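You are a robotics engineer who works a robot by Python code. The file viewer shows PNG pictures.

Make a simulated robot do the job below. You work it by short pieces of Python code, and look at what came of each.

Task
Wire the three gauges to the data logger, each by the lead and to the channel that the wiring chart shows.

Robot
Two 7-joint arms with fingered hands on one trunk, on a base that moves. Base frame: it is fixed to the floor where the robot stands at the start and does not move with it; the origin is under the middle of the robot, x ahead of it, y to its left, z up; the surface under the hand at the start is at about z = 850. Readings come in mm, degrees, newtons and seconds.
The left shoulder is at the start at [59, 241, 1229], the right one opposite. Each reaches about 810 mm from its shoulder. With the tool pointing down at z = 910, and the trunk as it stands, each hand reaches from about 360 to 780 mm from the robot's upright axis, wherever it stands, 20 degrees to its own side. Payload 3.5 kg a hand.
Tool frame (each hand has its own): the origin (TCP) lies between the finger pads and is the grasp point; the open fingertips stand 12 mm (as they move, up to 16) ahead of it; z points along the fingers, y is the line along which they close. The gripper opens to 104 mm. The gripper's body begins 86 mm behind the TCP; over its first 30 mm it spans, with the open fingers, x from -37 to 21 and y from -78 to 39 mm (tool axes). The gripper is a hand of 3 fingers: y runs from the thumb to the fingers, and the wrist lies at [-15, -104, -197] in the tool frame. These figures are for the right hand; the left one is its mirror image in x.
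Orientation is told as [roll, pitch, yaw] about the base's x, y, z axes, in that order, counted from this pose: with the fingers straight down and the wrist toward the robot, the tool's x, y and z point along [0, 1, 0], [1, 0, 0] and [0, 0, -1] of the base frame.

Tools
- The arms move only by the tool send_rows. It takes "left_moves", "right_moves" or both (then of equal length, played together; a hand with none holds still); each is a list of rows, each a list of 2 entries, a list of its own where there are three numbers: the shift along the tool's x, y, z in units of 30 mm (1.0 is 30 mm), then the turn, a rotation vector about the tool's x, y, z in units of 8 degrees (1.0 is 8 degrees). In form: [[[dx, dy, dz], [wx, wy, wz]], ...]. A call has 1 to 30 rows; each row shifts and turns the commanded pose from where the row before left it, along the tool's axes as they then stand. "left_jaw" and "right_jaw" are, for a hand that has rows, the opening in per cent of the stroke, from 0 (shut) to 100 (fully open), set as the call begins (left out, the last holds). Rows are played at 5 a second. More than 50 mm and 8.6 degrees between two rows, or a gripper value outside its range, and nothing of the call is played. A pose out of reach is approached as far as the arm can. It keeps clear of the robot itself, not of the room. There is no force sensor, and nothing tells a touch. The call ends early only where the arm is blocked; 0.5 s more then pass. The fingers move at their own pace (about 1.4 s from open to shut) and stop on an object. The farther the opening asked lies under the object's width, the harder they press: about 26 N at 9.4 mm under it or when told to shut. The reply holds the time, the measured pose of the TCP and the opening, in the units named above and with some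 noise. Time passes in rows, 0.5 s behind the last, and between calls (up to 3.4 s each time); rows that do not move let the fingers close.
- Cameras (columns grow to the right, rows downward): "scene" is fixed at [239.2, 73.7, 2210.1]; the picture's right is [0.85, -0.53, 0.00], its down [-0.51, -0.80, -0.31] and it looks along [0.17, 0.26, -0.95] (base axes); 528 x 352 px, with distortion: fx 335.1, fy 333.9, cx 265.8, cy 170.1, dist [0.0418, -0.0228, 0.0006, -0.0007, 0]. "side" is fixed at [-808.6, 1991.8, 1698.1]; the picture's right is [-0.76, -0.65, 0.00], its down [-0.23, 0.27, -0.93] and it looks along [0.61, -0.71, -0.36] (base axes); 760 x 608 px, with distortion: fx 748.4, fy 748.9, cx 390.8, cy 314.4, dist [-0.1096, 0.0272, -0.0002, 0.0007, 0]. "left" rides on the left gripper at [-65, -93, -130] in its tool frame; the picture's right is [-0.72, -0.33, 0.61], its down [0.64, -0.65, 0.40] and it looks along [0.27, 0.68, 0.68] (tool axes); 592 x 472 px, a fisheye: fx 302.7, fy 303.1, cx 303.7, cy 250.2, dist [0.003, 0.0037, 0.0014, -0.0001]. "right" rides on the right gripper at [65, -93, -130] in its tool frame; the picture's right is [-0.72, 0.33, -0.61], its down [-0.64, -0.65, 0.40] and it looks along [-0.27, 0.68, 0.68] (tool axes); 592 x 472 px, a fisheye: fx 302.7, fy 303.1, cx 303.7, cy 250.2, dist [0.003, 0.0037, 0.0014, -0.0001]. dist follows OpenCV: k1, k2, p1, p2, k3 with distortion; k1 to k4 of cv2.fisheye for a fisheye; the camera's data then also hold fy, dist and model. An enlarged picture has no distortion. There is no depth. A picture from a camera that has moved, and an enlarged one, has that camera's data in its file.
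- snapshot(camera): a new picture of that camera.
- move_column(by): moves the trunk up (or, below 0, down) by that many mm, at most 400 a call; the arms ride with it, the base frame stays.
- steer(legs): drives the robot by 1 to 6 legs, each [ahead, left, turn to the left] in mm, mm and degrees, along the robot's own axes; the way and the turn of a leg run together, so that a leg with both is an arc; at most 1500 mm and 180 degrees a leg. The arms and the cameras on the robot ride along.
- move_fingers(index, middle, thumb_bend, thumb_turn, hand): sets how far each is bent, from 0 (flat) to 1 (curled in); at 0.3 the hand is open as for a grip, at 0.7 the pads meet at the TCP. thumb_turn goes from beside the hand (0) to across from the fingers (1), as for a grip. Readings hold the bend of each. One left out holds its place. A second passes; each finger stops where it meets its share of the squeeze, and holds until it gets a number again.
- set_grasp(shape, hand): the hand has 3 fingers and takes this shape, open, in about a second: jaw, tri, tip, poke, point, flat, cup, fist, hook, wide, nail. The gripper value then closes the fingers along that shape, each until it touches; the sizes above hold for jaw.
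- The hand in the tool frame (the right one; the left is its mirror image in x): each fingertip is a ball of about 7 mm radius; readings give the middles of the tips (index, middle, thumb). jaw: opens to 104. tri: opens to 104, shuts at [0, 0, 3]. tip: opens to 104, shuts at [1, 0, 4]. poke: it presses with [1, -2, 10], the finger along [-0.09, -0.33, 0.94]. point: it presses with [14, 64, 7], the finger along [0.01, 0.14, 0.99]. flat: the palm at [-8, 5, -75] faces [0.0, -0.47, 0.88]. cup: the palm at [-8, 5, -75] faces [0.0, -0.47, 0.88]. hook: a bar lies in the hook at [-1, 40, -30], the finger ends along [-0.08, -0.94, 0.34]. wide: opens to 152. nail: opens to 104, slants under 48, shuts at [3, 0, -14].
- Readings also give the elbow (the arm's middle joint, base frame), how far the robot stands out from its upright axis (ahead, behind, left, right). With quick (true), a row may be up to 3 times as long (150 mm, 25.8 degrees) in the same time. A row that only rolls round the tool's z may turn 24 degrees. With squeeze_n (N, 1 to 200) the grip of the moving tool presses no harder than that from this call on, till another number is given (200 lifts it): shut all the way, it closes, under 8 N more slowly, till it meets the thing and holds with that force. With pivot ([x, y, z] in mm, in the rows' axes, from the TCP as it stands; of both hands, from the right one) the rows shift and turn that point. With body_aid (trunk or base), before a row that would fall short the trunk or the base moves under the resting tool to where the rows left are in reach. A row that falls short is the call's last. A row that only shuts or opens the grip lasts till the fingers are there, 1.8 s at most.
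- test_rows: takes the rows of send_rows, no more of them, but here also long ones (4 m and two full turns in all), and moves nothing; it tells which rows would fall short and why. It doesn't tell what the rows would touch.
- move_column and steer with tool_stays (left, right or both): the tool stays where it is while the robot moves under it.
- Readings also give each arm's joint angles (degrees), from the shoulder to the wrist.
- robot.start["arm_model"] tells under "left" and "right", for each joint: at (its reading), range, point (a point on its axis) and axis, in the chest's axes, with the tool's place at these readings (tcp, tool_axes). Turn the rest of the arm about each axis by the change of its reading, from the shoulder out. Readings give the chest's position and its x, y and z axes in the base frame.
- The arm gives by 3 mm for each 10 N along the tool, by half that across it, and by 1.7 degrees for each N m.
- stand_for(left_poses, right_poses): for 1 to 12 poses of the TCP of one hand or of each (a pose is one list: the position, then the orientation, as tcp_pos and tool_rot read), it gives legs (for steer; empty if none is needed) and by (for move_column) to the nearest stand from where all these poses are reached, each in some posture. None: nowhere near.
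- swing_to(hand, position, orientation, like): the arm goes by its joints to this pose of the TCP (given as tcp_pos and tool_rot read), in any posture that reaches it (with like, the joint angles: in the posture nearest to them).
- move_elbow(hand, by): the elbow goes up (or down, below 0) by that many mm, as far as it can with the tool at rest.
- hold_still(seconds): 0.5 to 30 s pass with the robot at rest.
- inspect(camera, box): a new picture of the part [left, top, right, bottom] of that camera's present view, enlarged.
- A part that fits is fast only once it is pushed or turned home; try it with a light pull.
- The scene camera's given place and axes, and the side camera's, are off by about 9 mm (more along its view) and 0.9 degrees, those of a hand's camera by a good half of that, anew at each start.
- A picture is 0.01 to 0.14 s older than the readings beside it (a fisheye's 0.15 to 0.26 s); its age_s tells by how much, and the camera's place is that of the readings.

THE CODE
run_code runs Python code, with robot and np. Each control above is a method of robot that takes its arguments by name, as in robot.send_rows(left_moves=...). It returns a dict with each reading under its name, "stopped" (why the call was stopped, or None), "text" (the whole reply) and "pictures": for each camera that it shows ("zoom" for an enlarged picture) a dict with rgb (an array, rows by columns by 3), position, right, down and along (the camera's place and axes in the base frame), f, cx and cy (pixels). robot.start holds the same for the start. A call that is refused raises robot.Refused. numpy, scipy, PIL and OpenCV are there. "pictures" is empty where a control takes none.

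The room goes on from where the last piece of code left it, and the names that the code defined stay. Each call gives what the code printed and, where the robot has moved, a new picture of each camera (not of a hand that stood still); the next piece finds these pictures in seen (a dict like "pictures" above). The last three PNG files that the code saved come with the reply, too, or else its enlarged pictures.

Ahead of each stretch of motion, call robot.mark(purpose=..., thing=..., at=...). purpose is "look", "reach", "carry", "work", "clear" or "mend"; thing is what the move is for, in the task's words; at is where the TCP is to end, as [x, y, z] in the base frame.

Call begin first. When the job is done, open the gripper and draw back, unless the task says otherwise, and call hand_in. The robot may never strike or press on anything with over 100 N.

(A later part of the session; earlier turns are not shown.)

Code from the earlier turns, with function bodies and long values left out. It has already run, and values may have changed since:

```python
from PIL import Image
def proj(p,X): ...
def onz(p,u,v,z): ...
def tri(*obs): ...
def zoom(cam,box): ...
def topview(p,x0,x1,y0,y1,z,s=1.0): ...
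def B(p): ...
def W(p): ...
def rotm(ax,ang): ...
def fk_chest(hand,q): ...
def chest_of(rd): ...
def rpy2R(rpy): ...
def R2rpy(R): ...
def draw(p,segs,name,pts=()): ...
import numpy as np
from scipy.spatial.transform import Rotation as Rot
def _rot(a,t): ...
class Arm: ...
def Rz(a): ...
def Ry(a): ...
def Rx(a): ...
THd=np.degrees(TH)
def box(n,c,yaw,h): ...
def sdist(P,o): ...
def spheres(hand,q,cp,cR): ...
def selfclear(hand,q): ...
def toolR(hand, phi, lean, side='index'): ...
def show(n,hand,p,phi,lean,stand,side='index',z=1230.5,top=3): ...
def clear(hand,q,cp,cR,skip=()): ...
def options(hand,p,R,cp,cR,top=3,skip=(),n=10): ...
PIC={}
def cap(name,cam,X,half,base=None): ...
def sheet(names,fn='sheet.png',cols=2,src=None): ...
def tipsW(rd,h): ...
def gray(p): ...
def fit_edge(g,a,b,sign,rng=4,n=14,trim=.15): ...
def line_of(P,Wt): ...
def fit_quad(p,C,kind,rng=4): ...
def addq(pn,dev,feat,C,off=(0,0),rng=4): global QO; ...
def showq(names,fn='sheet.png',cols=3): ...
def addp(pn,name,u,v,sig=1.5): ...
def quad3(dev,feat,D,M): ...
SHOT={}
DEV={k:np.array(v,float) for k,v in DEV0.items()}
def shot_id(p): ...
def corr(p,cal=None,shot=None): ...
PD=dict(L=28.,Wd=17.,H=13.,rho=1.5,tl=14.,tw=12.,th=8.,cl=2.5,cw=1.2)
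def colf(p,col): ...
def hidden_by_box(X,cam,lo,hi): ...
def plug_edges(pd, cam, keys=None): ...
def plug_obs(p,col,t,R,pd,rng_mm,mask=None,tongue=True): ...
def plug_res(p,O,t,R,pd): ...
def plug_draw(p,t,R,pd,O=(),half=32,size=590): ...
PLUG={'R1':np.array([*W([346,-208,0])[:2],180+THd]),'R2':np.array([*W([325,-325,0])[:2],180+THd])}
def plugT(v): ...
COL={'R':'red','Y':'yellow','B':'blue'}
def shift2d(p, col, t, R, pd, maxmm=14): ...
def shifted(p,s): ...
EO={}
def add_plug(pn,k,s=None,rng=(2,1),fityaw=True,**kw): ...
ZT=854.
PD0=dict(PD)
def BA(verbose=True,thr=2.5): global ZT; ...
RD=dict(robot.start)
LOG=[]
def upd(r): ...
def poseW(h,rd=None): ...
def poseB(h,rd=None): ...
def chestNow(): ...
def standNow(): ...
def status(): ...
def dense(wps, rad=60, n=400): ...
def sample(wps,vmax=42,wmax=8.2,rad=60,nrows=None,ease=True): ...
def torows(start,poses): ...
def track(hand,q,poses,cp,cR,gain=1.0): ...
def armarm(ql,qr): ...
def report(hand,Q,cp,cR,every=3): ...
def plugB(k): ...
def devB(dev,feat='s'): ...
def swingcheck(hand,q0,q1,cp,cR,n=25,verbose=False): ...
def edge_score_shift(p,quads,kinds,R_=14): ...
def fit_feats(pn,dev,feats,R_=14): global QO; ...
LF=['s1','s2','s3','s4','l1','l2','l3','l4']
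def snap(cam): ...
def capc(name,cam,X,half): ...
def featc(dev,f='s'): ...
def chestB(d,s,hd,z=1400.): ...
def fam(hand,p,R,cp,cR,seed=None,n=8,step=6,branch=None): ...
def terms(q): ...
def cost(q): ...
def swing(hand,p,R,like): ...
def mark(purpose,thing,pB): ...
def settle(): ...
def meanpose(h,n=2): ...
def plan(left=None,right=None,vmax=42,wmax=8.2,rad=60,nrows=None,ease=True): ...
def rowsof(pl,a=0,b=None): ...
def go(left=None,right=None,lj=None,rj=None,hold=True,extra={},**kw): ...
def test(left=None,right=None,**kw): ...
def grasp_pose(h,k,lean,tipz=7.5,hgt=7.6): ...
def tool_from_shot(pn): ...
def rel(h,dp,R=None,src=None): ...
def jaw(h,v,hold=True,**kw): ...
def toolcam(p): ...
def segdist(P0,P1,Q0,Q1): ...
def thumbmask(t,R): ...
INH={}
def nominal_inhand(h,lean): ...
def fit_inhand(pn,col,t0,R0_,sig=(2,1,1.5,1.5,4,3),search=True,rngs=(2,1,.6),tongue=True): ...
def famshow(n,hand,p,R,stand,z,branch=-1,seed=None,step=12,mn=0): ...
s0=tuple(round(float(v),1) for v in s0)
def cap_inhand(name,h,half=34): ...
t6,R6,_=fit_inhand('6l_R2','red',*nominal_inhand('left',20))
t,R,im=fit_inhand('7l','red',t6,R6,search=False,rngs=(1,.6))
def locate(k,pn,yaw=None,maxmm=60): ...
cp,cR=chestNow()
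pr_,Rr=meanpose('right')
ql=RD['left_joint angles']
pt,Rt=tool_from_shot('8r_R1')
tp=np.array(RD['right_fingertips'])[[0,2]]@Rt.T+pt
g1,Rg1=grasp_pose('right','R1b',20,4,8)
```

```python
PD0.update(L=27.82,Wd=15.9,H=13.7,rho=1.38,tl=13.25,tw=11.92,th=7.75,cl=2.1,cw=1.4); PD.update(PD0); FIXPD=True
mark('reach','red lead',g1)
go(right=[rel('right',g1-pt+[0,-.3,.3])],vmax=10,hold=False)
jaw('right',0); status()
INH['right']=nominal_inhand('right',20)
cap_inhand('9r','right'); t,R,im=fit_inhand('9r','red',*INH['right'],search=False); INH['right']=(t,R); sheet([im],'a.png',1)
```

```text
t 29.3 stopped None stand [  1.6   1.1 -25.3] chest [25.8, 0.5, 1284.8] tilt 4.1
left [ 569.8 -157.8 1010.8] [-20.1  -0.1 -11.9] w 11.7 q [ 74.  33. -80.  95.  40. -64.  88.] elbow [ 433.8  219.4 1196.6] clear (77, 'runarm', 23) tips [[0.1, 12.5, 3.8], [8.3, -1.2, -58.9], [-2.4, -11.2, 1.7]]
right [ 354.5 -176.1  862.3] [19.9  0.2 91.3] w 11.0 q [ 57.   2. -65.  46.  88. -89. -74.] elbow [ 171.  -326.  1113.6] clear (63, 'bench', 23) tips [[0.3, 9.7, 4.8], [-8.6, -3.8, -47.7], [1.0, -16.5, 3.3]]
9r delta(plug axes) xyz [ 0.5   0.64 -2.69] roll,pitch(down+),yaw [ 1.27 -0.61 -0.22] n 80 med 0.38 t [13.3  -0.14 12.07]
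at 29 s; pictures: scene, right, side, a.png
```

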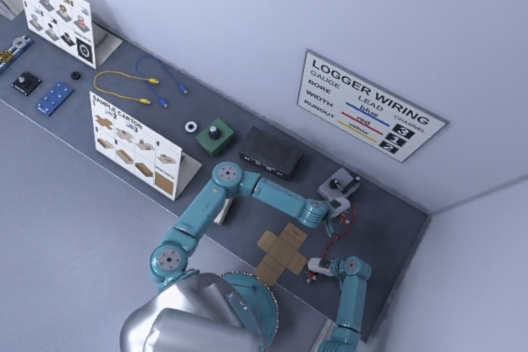

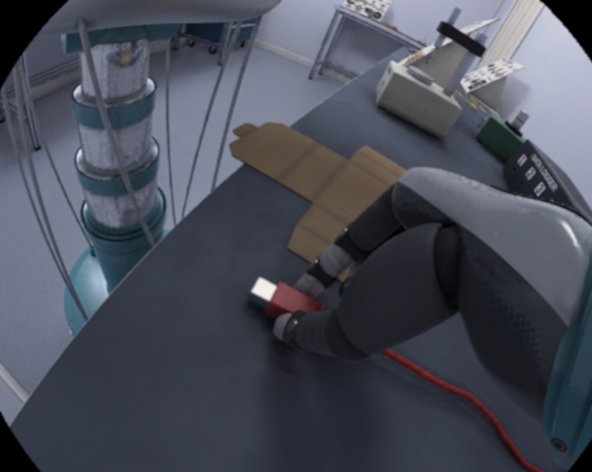

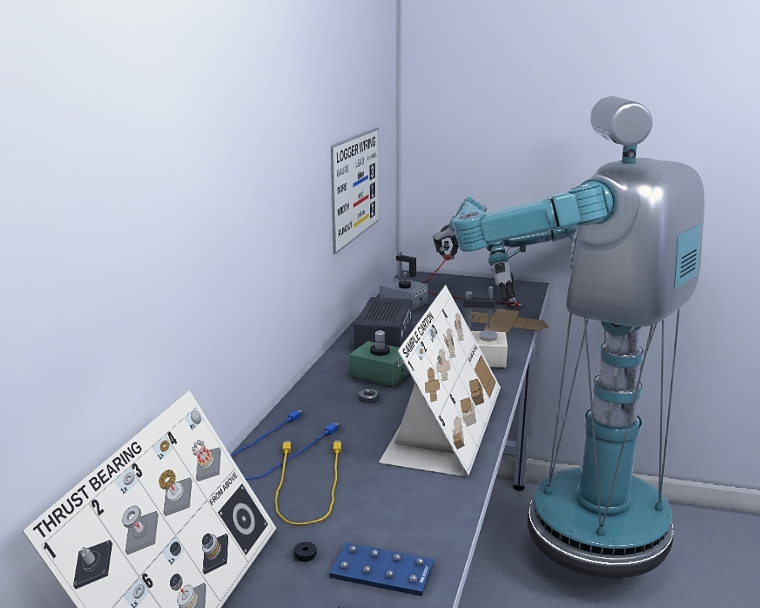

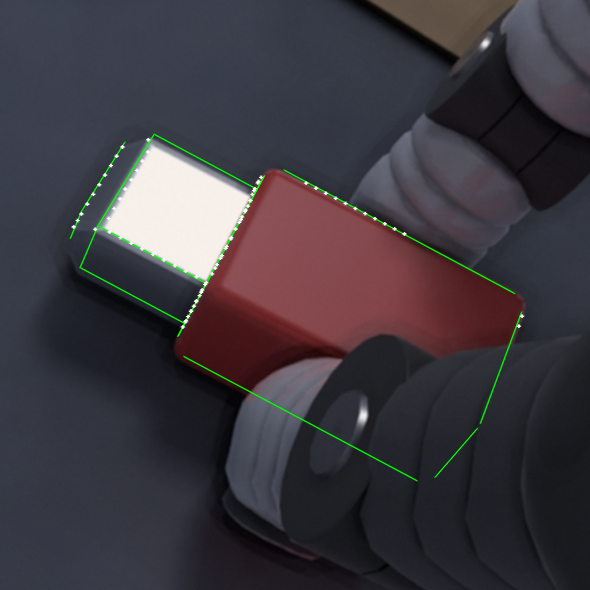

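```python
t0_,R0_=nominal_inhand('right',20); t0_=t0_+[0,-3.4,0]
t,R,im=fit_inhand('9r','red',t0_,R0_,sig=(2,1.5,.7,1.5,3,3),search=True); INH['right']=(t,R)
capc('9s_R1','side',plugT(PLUG['R1b'])[0],50); cap_inhand('9l','left'); tl_,Rl_,im2=fit_inhand('9l','red',*INH['left'],search=False,rngs=(1,.6))
sheet([im,plug_draw(corr(PIC['9s_R1']),*plugT(PLUG['R1b']),PD,half=34),im2],'a.png',3)
for l in LOG[-4:]: print(l['left_fingertips'],l['right_fingertips'],l['right_bend'],l['right_gripper_width'])
```

```text
9r delta(plug axes) xyz [ 0.49 -1.31 -0.98] roll,pitch(down+),yaw [ 3.79 -0.33  0.18] n 109 med 0.44 t [13.88 -1.59 10.46]
9l delta(plug axes) xyz [0.96 1.42 0.49] roll,pitch(down+),yaw [-0.   -0.59  6.92] n 74 med 0.32 t [-14.66   2.13   9.58]
[[0.1, 12.5, 3.8], [8.3, -1.2, -58.9], [0.1, -10.7, 2.4]] [[-0.5, 21.6, 4.2], [-9.2, -3.1, -47.6], [0.3, -22.9, 2.7]] [0.59, 0.93, 0.59, 1.0] 28.9
[[0.1, 12.5, 3.8], [8.3, -1.2, -58.9], [-3.1, -10.8, 1.6]] [[-0.5, 21.6, 4.2], [-9.2, -3.1, -47.6], [0.3, -22.9, 2.7]] [0.59, 0.93, 0.59, 1.0] 30.0
[[0.1, 12.5, 3.8], [8.3, -1.2, -58.9], [-3.1, -10.8, 1.6]] [[0.3, 14.9, 4.1], [-9.2, -3.1, -47.6], [1.0, -18.3, 2.9]] [0.63, 0.93, 0.62, 1.0] 19.0
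[[0.1, 12.5, 3.8], [8.3, -1.2, -58.9], [-2.4, -11.2, 1.7]] [[0.3, 9.7, 4.8], [-8.6, -3.8, -47.7], [1.0, -16.5, 3.3]] [0.67, 0.93, 0.65, 1.0] 11.0
at 29 s; pictures: a.png
```

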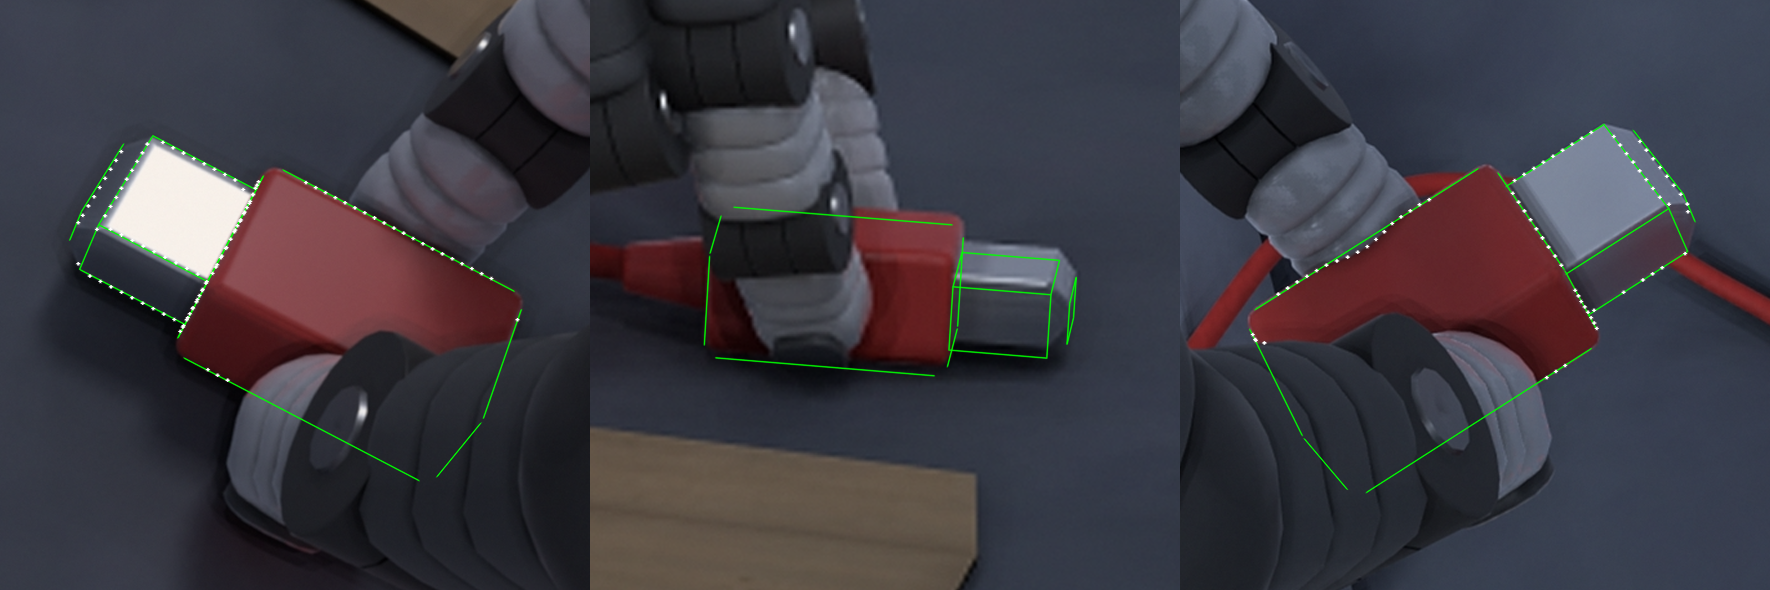

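```python
INH['left']=(tl_,Rl_)
tl_,Rl_,_=fit_inhand('9l','red',*INH['left'],search=False,rngs=(1,.6)); INH['left']=(tl_,Rl_)
upd(robot.hold_still(seconds=1.0)); print(RD['left_fingertips'],RD['right_fingertips'],RD['left_bend'],RD['right_bend'],RD['left_gripper_width'],RD['right_gripper_width'])
cap_inhand('10l','left'); cap_inhand('10r','right')
a=fit_inhand('10l','red',*INH['left'],search=False,rngs=(1.5,1,.6)); b=fit_inhand('10r','red',*INH['right'],search=False,rngs=(1.5,1,.6))
sheet([a[2],b[2]],'a.png')
```

```text
9l delta(plug axes) xyz [ 0.02  0.21 -0.22] roll,pitch(down+),yaw [-2.26 -0.15  0.02] n 82 med 0.37 t [-14.58   2.33   9.79]
[[0.1, 12.5, 3.8], [8.3, -1.2, -58.9], [-2.4, -11.2, 1.7]] [[0.8, 10.8, 3.6], [-9.5, -2.6, -56.7], [1.1, -15.1, 2.7]] [0.65, 1.0, 0.66, 1.0] [0.67, 1.0, 0.64, 1.0] 11.7 11.7
10l delta(plug axes) xyz [-0.11 -0.24 -0.2 ] roll,pitch(down+),yaw [-0.31 -1.39 -2.44] n 99 med 0.37 t [-14.43   2.07   9.94]
10r delta(plug axes) xyz [-0.36 -0.45  0.53] roll,pitch(down+),yaw [1.89 0.48 0.34] n 110 med 0.41 t [13.72 -1.11  9.87]
at 30 s; pictures: scene, side, a.png
```

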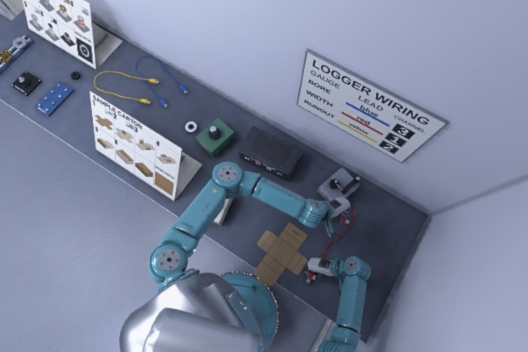

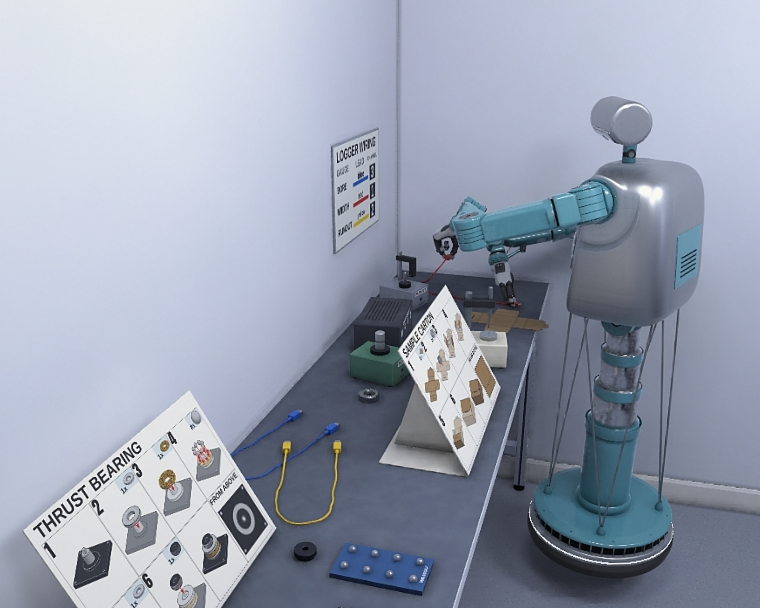

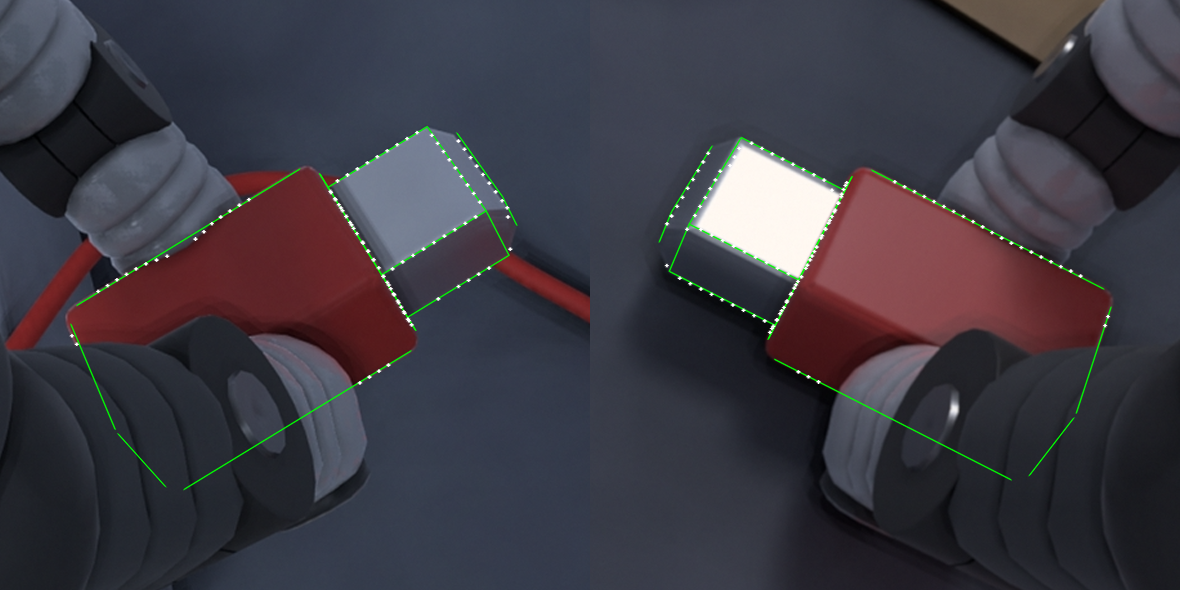

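```python
INH['left']=a[:2]; INH['right']=b[:2]
for z in(1420,1445):
    famshow('L1pre','left',(550,274,905),toolR('left',5,20),s0,z)
    famshow('L1','left',(597,278,888),toolR('left',5,20),s0,z)
print(devB('width'))
for stand in[(-200,300,0),(-200,400,0),(-250,400,10),(-200,300,15)]:
    famshow('Wpre','right',(255,264,890),toolR('right',10,20),stand,1430,mn=3)
    famshow('W','right',(306,273,888),toolR('right',10,20),stand,1430,mn=3)
```

```text
L1pre (1.6, 1.1, -25.3) 1420 22
    [ 10.   1.  20.  78. -43. -79. 112.] el [ 202.  191. 1127.] (43, 'widtharm', 23) self 40
    [  8.  22.  -7.  78. -18. -90. 132.] el [ 230.  280. 1144.] (15, 'widthpin', 12) self 130
    [ 16.  39. -37.  78.   6. -92. 152.] el [ 281.  332. 1191.] (19, 'widthpin', 13) self 185
    [ 29.  47. -62.  78.  22. -89. 165.] el [ 320.  343. 1230.] (43, 'widtharm', 23) self 207
    [  76.   39. -144.   78.   62.  -63. -166.] el [ 411.  268. 1336.] (43, 'widtharm', 23) self 196
L1 (1.6, 1.1, -25.3) 1420 30
    [ 21.   5.  21.  59. -44. -72. 117.] el [ 257.  188. 1147.] (29, 'logger', 23) self 65
    [ 25.  -2.  36.  59. -57. -65. 111.] el [ 258.  152. 1153.] (29, 'logger', 23) self 44
    [ 20.  26. -18.  59. -11. -83. 137.] el [ 284.  269. 1168.] (13, 'widthpin', 10) self 141
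    [ 34.  40. -60.  59.  20. -81. 157.] el [ 333.  304. 1220.] (29, 'logger', 23) self 183
    [ 51.  43. -96.  59.  42. -73. 169.] el [ 371.  296. 1263.] (29, 'logger', 23) self 192
L1pre (1.6, 1.1, -25.3) 1445 32
    [ 11.   2.  20.  70. -44. -75. 117.] el [ 208.  192. 1155.] (43, 'widtharm', 23) self 44
    [  9.  16.  -2.  70. -25. -84. 130.] el [ 225.  254. 1163.] (34, 'widthpin', 13) self 107
    [ 15.  34. -32.  70.   0. -88. 149.] el [ 270.  311. 1200.] (26, 'widthpin', 13) self 166
    [ 26.  42. -57.  70.  17. -86. 162.] el [ 308.  327. 1236.] (43, 'widtharm', 23) self 190
    [  69.   37. -139.   70.   61.  -63. -169.] el [ 399.  265. 1334.] (43, 'widtharm', 23) self 188
L1 (1.6, 1.1, -25.3) 1445 30
    [ 23.   7.  20.  48. -46. -67. 123.] el [ 269.  189. 1181.] (29, 'logger', 23) self 74
    [ 22.  17.  -4.  48. -25. -74. 132.] el [ 279.  231. 1186.] (29, 'logger', 23) self 111
    [ 25.  27. -29.  48.  -4. -77. 143.] el [ 300.  262. 1205.] (29, 'logger', 23) self 141
    [ 35.  35. -64.  48.  21. -75. 157.] el [ 334.  279. 1239.] (29, 'logger', 23) self 166
    [  54.   36. -110.   48.   51.  -65.  171.] el [ 372.  264. 1282.] (29, 'logger', 23) self 173
(array([320.8, 269.7, 882.9]), np.float64(9.804583068252835))
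Wpre (-200, 300, 0) 1430 15
W (-200, 300, 0) 1430 0
Wpre (-200, 400, 0) 1430 15
    [ 27.   3. -57.  62. -16. -88. 140.] el [ -30.  167. 1165.] (85, 'width', 23) self 28
    [ 34.   7. -72.  62.  -2. -89. 149.] el [  -3.  151. 1182.] (85, 'width', 23) self 54
    [ 38.   8. -80.  62.   5. -89. 154.] el [  11.  147. 1193.] (85, 'width', 23) self 61
    [ 42.   8. -88.  62.  12. -88. 158.] el [  25.  145. 1204.] (85, 'width', 23) self 67
    [  50.    7. -103.   62.   25.  -85.  166.] el [  50.  149. 1230.] (85, 'width', 23) self 75
W (-200, 400, 0) 1430 18
    [ 39.  -4. -65.  40.  -5. -78. 144.] el [  18.  206. 1203.] (42, 'width', 23) self 24
    [ 44.  -2. -82.  40.  10. -78. 150.] el [  34.  199. 1216.] (42, 'width', 23) self 36
    [ 50.  -2. -98.  40.  25. -76. 156.] el [  49.  199. 1232.] (42, 'width', 23) self 45
    [  58.   -5. -123.   40.   48.  -70.  164.] el [  66.  211. 1257.] (42, 'width', 23) self 51
    [  63.   -9. -139.   40.   63.  -65.  168.] el [  73.  225. 1272.] (42, 'width', 23) self 51
Wpre (-250, 400, 10) 1430 16
    [ 22.   3. -34.  61. -27. -83. 132.] el [ -56.  193. 1157.] (85, 'width', 23) self 25
    [ 27.   9. -50.  61. -14. -87. 141.] el [ -31.  170. 1169.] (85, 'width', 23) self 58
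    [ 34.  13. -65.  61.   0. -88. 149.] el [  -5.  156. 1187.] (85, 'width', 23) self 81
    [ 42.  15. -81.  61.  13. -87. 158.] el [  21.  151. 1209.] (85, 'width', 23) self 94
    [ 50.  15. -98.  61.  26. -84. 166.] el [  44.  155. 1233.] (85, 'width', 23) self 102
W (-250, 400, 10) 1430 22
    [ 34.  -5. -25.  37. -34. -72. 133.] el [ -11.  238. 1193.] (42, 'width', 23) self 23
    [ 41.   3. -59.  37.  -3. -76. 144.] el [  15.  214. 1208.] (42, 'width', 23) self 51
    [ 48.   5. -84.  37.  19. -75. 152.] el [  36.  208. 1228.] (42, 'width', 23) self 67
    [  56.    4. -110.   37.   41.  -70.  160.] el [  53.  215. 1250.] (42, 'width', 23) self 74
    [  64.   -2. -144.   37.   72.  -61.  167.] el [  65.  240. 1276.] (42, 'width', 23) self 72
Wpre (-200, 300, 15) 1430 15
    [ 27.   2. -57.  60. -12. -96. 152.] el [  24.  125. 1166.] (85, 'width', 23) self 23
    [ 30.   4. -64.  60.  -5. -97. 156.] el [  39.  121. 1174.] (85, 'width', 23) self 37
    [ 34.   5. -72.  60.   3. -97. 160.] el [  53.  118. 1182.] (85, 'width', 23) self 49
    [ 38.   6. -79.  60.  10. -97. 165.] el [  67.  117. 1192.] (85, 'width', 23) self 56
    [ 42.   7. -87.  60.  17. -96. 169.] el [  80.  118. 1203.] (85, 'width', 23) self 62
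W (-200, 300, 15) 1430 15
    [ 36.  -4. -57.  41.  -9. -86. 151.] el [  54.  166. 1196.] (42, 'width', 23) self 21
    [ 42.  -2. -73.  41.   7. -86. 157.] el [  71.  161. 1208.] (42, 'width', 23) self 34
    [ 44.  -1. -81.  41.  15. -86. 160.] el [  80.  161. 1215.] (42, 'width', 23) self 40
    [ 47.  -1. -89.  41.  23. -85. 163.] el [  88.  162. 1223.] (42, 'width', 23) self 45
    [  53.   -1. -105.   41.   38.  -82.  168.] el [ 100.  168. 1240.] (42, 'width', 23) self 52
at 30 s; pictures: none, as the robot has not moved
```

```python
mark('carry','red lead',meanpose('left')[0]+[0,0,160])
upd(robot.move_column(by=160)); status()
capc('11s','side',W([470,-170,1000]),330)
```

```text
t 32.9 stopped None stand [  1.6   1.1 -25.3] chest [5.9, -0.2, 1446.5] tilt 0.8
left [ 569.1 -159.7 1170.1] [-19.9   0.1 -11.9] w 11.0 q [ 51.  21. -47.  88.  27. -75.  65.] elbow [ 375.2  187.8 1274.3] clear (164, 'widthpin', 7) tips [[-1.3, 12.2, 3.4], [8.3, -1.2, -58.9], [0.6, -10.3, 2.2]]
right [ 354.4 -178.3 1021.1] [20.   0.2 91.3] w 11.7 q [ 53.  -9. -41.  30.  65. -96. -84.] elbow [ 168.8 -274.9 1280.5] clear (133, 'sidewall', 7) tips [[0.8, 10.8, 3.6], [-8.3, -2.0, -58.9], [1.1, -15.1, 2.7]]
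at 33 s; pictures: scene, right, left, side, 159_zoom.png
```

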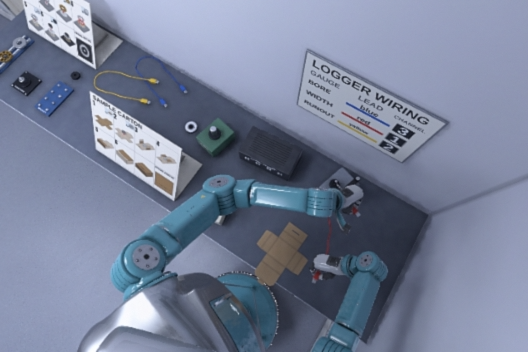

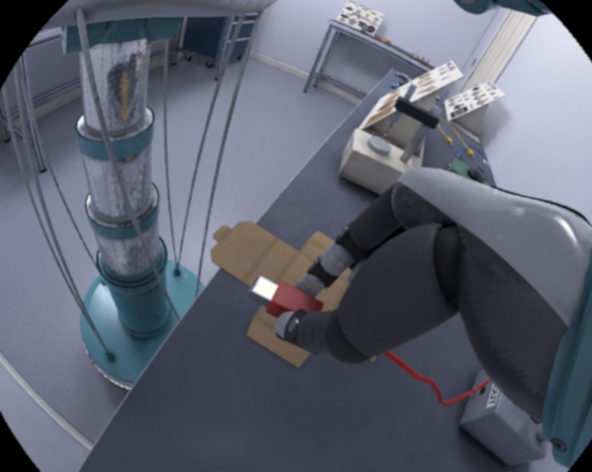

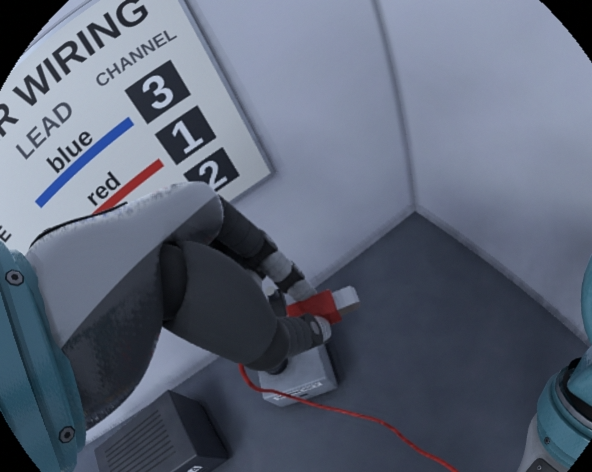

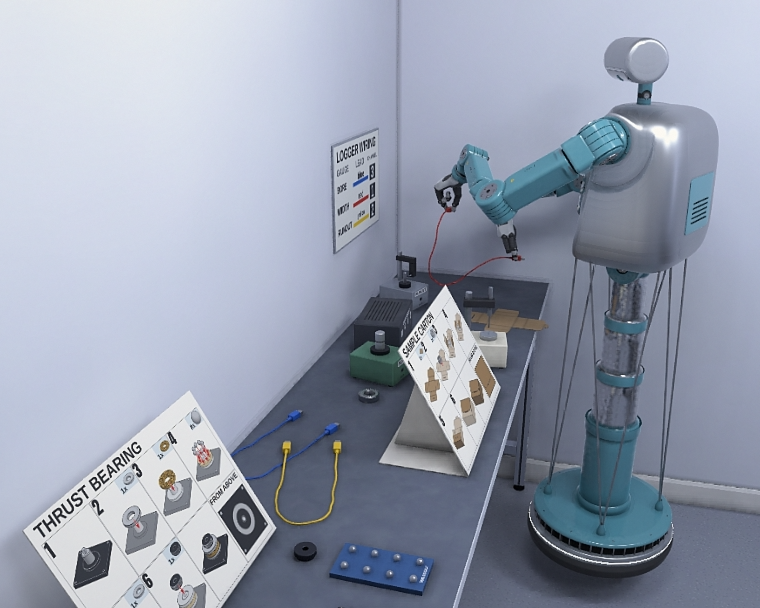

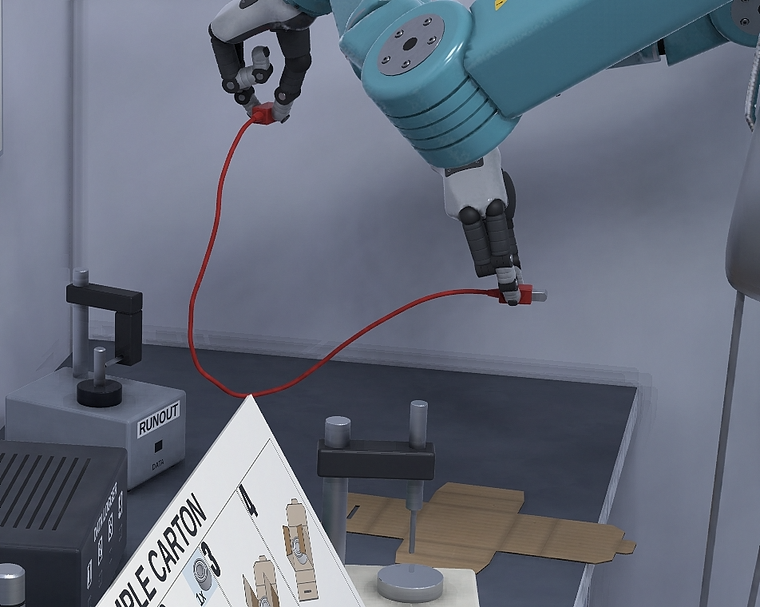

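```python
def tool_for(h,face,phi,gap,inh=None):
    # tool pose that puts the plug's front face at `face` minus gap, heading phi, level
    t,R=inh or INH[h]; Rp=Rz(phi); Rt=Rp@R.T
    return np.array(face)-Rp@[gap,0,0]-Rt@t,Rt
def simboth(pl,every=2,gain=0):
    cp,cR=chestNow(); Q={}
    for h in('left','right'):
        if h in pl: Q[h],ok=track(h,RD[h+'_joint angles'],pl[h][1],cp,cR,gain); print(h,ok); report(h,Q[h],cp,cR,every)
    n=max(len(q) for q in Q.values())
    g=lambda h,i:Q[h][i] if h in Q else RD[h+'_joint angles']
    print('armarm',[round(armarm(g('left',i),g('right',i))) for i in range(n)]); print(robot.test_rows(**rowsof(pl))['text'][:600])
    return Q
F1,ph1=devB('log','s1'); nomL=nominal_inhand('left',20)
pe,Re=tool_for('left',F1,ph1,42,nomL); print(pe)
wl=[((552,60,1060),toolR('left',330,20)),((551,185,935),Re),(pe+[0,0,4],Re)]
wr=[((300,20,1030),toolR('right',135,20))]
pl=plan(left=wl,right=wr,vmax=40,rad=70); Q=simboth(pl)
```

```text
[553.9 272.7 887. ]
left True
   left 0 [ 49.  22. -47.  91.  24. -77.  69.] (155, 'widthpin', 7) self 134 elbow [ 372.  195. 1269.]
   left 2 [ 42.  25. -46.  99.  14. -85.  84.] (127, 'widthpin', 7) self 138 elbow [ 355.  219. 1248.]
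   left 4 [ 36.  27. -45. 102.   6. -92.  96.] (109, 'widthpin', 7) self 140 elbow [ 338.  236. 1231.]
   left 6 [ 31.  27. -43. 103.  -1. -99. 107.] (99, 'widthpin', 7) self 139 elbow [ 321.  247. 1218.]
   left 8 [  27.   27.  -40.  101.   -5. -104.  118.] (94, 'widthpin', 7) self 138 elbow [ 305.  254. 1206.]
   left 10 [  22.   26.  -36.   95.   -8. -106.  128.] (92, 'widthpin', 9) self 136 elbow [ 287.  260. 1195.]
   left 12 [  19.   24.  -32.   84.   -9. -102.  138.] (76, 'widthpin', 10) self 131 elbow [ 274.  258. 1187.]
   left 14 [ 17.  25. -28.  73.  -8. -95. 145.] (50, 'widthpin', 10) self 135 elbow [ 268.  266. 1186.]
   left 16 [ 15.  28. -26.  67.  -7. -86. 145.] (26, 'widthpin', 12) self 147 elbow [ 264.  286. 1188.]
   left 17 [ 14.  29. -25.  66.  -6. -84. 145.] (21, 'widthpin', 12) self 150 elbow [ 263.  290. 1189.]
right True
   right 0 [ 51.  -7. -41.  35.  65. -96. -81.] (129, 'sidewall', 7) self 48 elbow [ 163. -280. 1272.]
   right 2 [ 45.  -5. -40.  48.  64. -95. -70.] (126, 'sidewall', 7) self 41 elbow [ 141. -283. 1246.]
   right 4 [ 40.  -4. -40.  57.  62. -93. -61.] (128, 'sidewall', 7) self 33 elbow [ 123. -280. 1227.]
   right 6 [ 35.  -4. -40.  65.  60. -90. -52.] (134, 'sidewall', 7) self 25 elbow [ 106. -274. 1211.]
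   right 8 [ 31.  -4. -40.  72.  57. -87. -44.] (142, 'sidewall', 7) self 14 elbow [  89. -266. 1197.]
   right 10 [ 27.  -4. -41.  78.  52. -85. -37.] (152, 'sidewall', 7) self -1 elbow [  73. -256. 1186.]
   right 12 [ 23.  -5. -43.  83.  47. -82. -29.] (164, 'sidewall', 7) self -15 elbow [  58. -244. 1177.]
   right 14 [ 19.  -6. -44.  87.  42. -79. -22.] (178, 'sidewall', 7) self -23 elbow [  43. -230. 1169.]
   right 16 [ 15.  -7. -46.  90.  36. -77. -16.] (192, 'sidewall', 7) self -30 elbow [  30. -217. 1164.]
   right 17 [ 15.  -7. -46.  91.  35. -77. -15.] (194, 'sidewall', 7) self -31 elbow [  28. -214. 1163.]
armarm [105, 102, 100, 102, 106, 114, 122, 119, 108, 96, 85, 76, 76, 84, 94, 107, 118, 123]
every row is in reach
left fingertips at the last pose, as now bent (base frame): [[380.0, 495.0, 889.0], [361.0, 467.0, 945.0], [391.0, 474.0, 891.0]]
right fingertips at the last pose, as now bent (base frame): [[262.0, 158.0, 1028.0], [286.0, 135.0, 1084.0], [254.0, 133.0, 1029.0]]
at 35 s; pictures: scene, side
```

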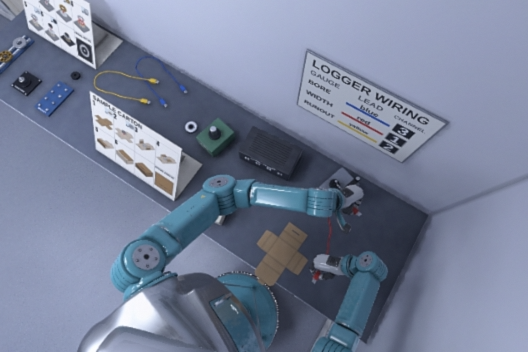

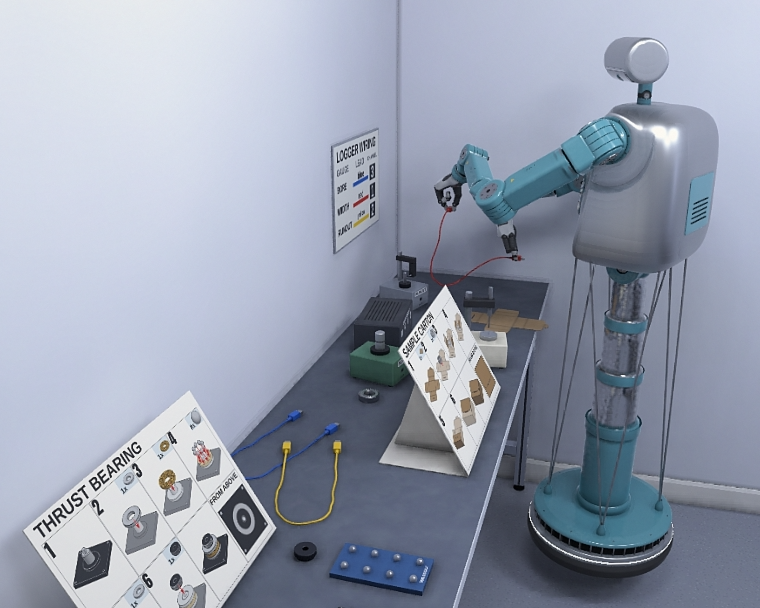

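```python
wl[-1]=(pe+[0,0,1],Re)
mark('carry','red lead',pe)
go(left=wl,right=wr,vmax=40,rad=70); status()
cap_inhand('12l','left'); capc('12l_log','left',featc('log','s1')+W([0,-15,0]),52)
a=fit_inhand('12l','red',*nomL,sig=(1.5,1.5,.8,2,4,6)); fit_feats('12l_log','log',LF,R_=22)
showq(['12l_log'],'b.png',1); sheet([a[2]],'a.png',1)
```

```text
t 39.6 stopped None stand [  1.6   1.1 -25.3] chest [5.2, -0.5, 1445.9] tilt 0.8
left [552.5 270.4 888.7] [-20.2   0.1  95.2] w 11.0 q [ 14.  28. -24.  66.  -7. -84. 145.] elbow [ 261.2  289.9 1186.3] clear (21, 'widthpin', 12) tips [[-1.3, 12.2, 3.4], [8.3, -1.2, -58.9], [-2.0, -10.9, 1.8]]
right [ 299.    20.6 1030.3] [20.1 -0.2 45.5] w 11.9 q [ 22.  -1. -55.  91.  42. -71.  -8.] elbow [  44.4 -252.5 1171.2] clear (156, 'sidewall', 7) tips [[0.8, 10.8, 3.6], [-8.3, -2.0, -58.9], [1.1, -15.1, 2.7]]
12l delta(plug axes) xyz [1.02 0.2  0.03] roll,pitch(down+),yaw [-6.13 -0.84  1.13] n 108 med 0.26 t [-14.73   0.7    9.69]
code15:18: RuntimeWarning: invalid value encountered in scalar divide
  c=w@P/w.sum(); v=np.linalg.svd((P-c)*np.sqrt(w)[:,None])[2][1]; r=(P-c)@v
12l_log shift [6. 8.] score 9.3 px/mm 4.2 [('s1', [5.1, 6.9], np.float64(0.6), ''), ('s2', [7.3, 10.3], np.float64(1.6), ''), ('l1', [6.7, 7.1], np.float64(0.7), ''), ('l2', 'fail')]
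at 40 s; pictures: scene, right, left, side, b.png, a.png
```

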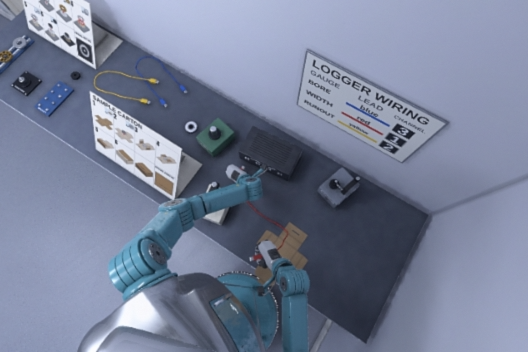

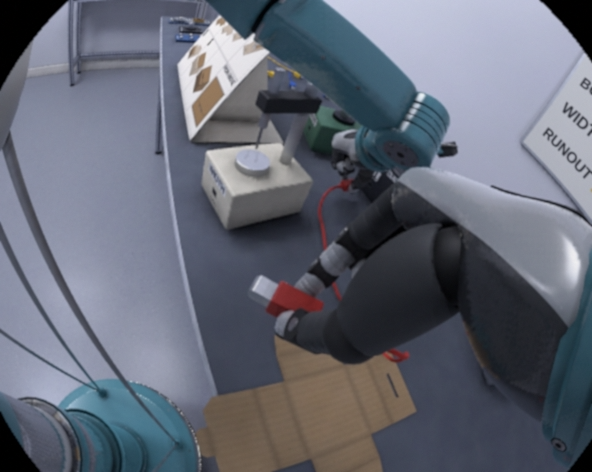

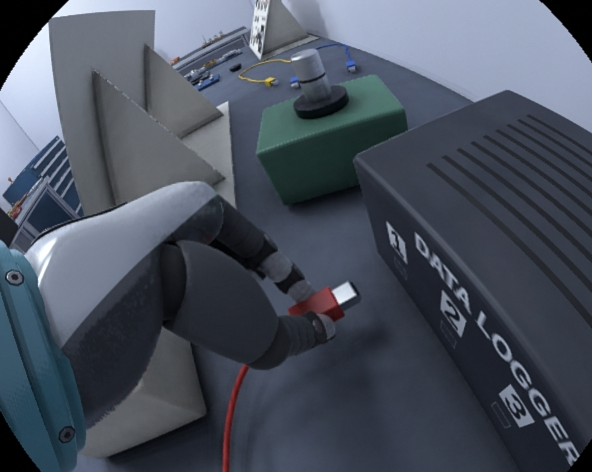

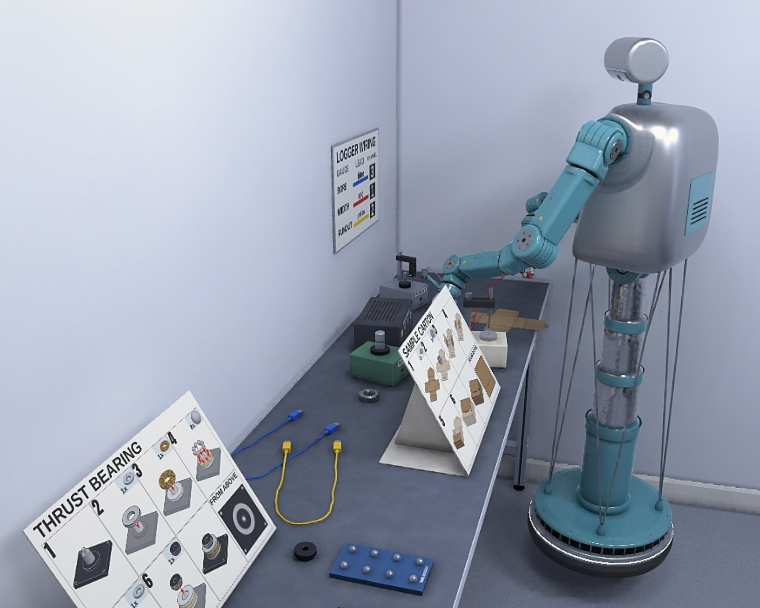

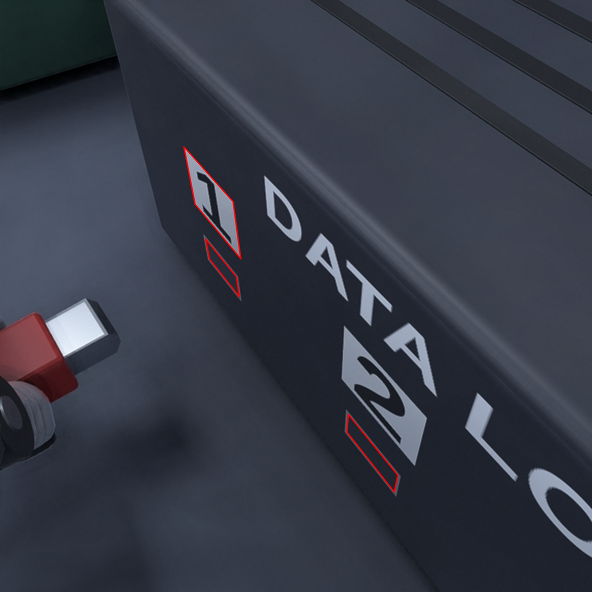

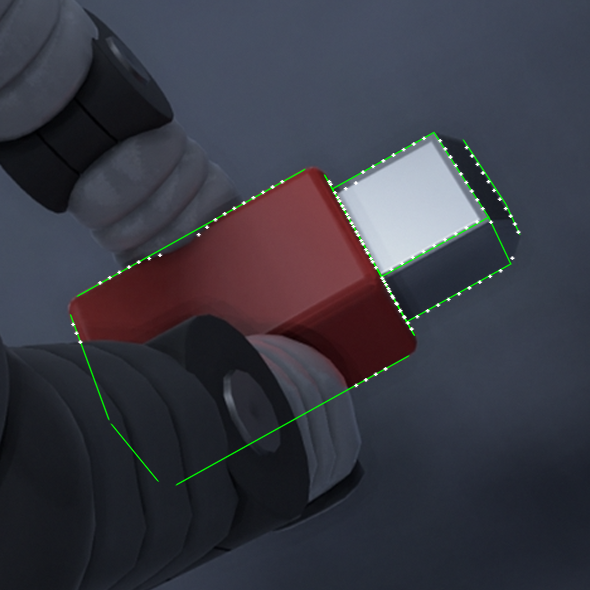

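```python
def inh_from(h,lean,d):
    t0,R0_=nominal_inhand(h,lean); return t0+R0_@np.array(d[:3]),R0_@Rot.from_rotvec(np.radians(d[3:])).as_matrix()
a=fit_inhand('12l','red',*inh_from('left',20,[1,0.2,0,-3.5,-.5,1]),sig=(1.5,.7,.7,.4,4,6),search=False,rngs=(1,.6)); INH['left']=a[:2]
BA(False); print(DEV['log'],SHOT[shot_id(PIC['12l'])])
def relstate(h,pn,dev,feat):
    pt,Rt=tool_from_shot(pn); F,ph=devB(dev,feat); t,R=INH[h]
    Rp=Rz(ph).T@Rt@R; c=Rz(ph).T@(Rt@t+pt-F); tip=c+Rp@[PD['tl'],0,0]
    with np.printoptions(precision=2): print('in socket axes (in,left,up): face',c,'tip',tip,'roll,pitch(down+),yaw',np.degrees(Rot.from_matrix(Rp).as_rotvec()))
    return pt,Rt,F,ph
def corr_target(h,pn,dev,feat,gap,off=(0,0,0)):
    pt,Rt,F,ph=relstate(h,pn,dev,feat); p2,R2=tool_for(h,F+Rz(ph)@np.array(off,float),ph,gap)
    p0,R0_=meanpose(h); return p0+(p2-pt),R2@Rt.T@R0_
tg=corr_target('left','12l','log','s1',PD['tl']+3); print(tg[0]-meanpose('left')[0],R2rpy(tg[1]))
mark('carry','red lead',tg[0])
go(left=[tg],vmax=9,wmax=2); status()
def look_ins(tag,h,dev,feat,col,sig=(1.5,.5,.5,.3,3,4),half=40,feats=None,rngs=(1.5,1,.6),ba=True):
    p,R=poseW(h); X=(p+R@(INH[h][0]+INH[h][1]@[-8,0,0])+featc(dev,feat))/2
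    capc(tag,h,X,half); a=fit_inhand(tag,col,*INH[h],sig=sig,search=False,rngs=rngs); INH[h]=a[:2]
    fs=feats or ([feat,'l'+feat[1]] if dev=='log' else ['s','lab'])
    fit_feats(tag,dev,fs,R_=20)
    if ba: BA(False)
    relstate(h,tag,dev,feat); showq([tag],'b.png',1); sheet([a[2],np.array(Image.open('b.png'))],'a.png'); import os; os.remove('b.png')
look_ins('13l','left','log','s1','red')
```

```text
12l delta(plug axes) xyz [ 0.03  0.03 -0.04] roll,pitch(down+),yaw [-0.25 -0.25  0.12] n 109 med 0.25 t [-14.7    0.73   9.76]
[472.8 448.3 882.5  30.5] [-0.2 -0.6  0.3  0.  -0.  -0.1]
in socket axes (in,left,up): face [-42.6   -1.06   2.4 ] tip [-29.36  -0.79   2.59] roll,pitch(down+),yaw [-3.81 -0.85  1.17]
[26.2  3.5 -2.2] [-19.3  -3.7  94. ]
t 41.5 stopped None stand [  1.6   1.1 -25.3] chest [5.3, -0.5, 1445.9] tilt 0.8
left [579.9 275.4 887.9] [-19.3  -3.6  94.3] w 10.9 q [ 22.  25. -27.  53. -10. -81. 143.] elbow [ 286.4  257.5 1195.4] clear (33, 'widthpin', 10) tips [[-1.3, 12.2, 3.4], [8.3, -1.2, -58.9], [-2.0, -10.9, 1.8]]
right [ 299.1   20.6 1030.3] [20.1 -0.2 45.5] w 11.9 q [ 22.  -1. -55.  91.  42. -71.  -8.] elbow [  44.4 -252.5 1171.2] clear (156, 'sidewall', 7) tips [[0.8, 10.8, 3.6], [-8.3, -2.0, -58.9], [1.1, -15.1, 2.7]]
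13l delta(plug axes) xyz [-0.31  0.27  0.02] roll,pitch(down+),yaw [-0.14 -0.48 -1.88] n 85 med 0.32 t [-14.41   0.99   9.66]
13l shift [10. -5.] score 5.4 px/mm 6.7 [('s1', [179.5, 252.3], np.float64(675.5), 'REJ'), ('l1', [9.1, -6.2], np.float64(3.4), '')]
in socket axes (in,left,up): face [-15.56   0.04   1.62] tip [-2.32 -0.31  1.76] roll,pitch(down+),yaw [-0.27 -0.57 -1.55]
at 41 s; pictures: scene, left, side, a.png
```

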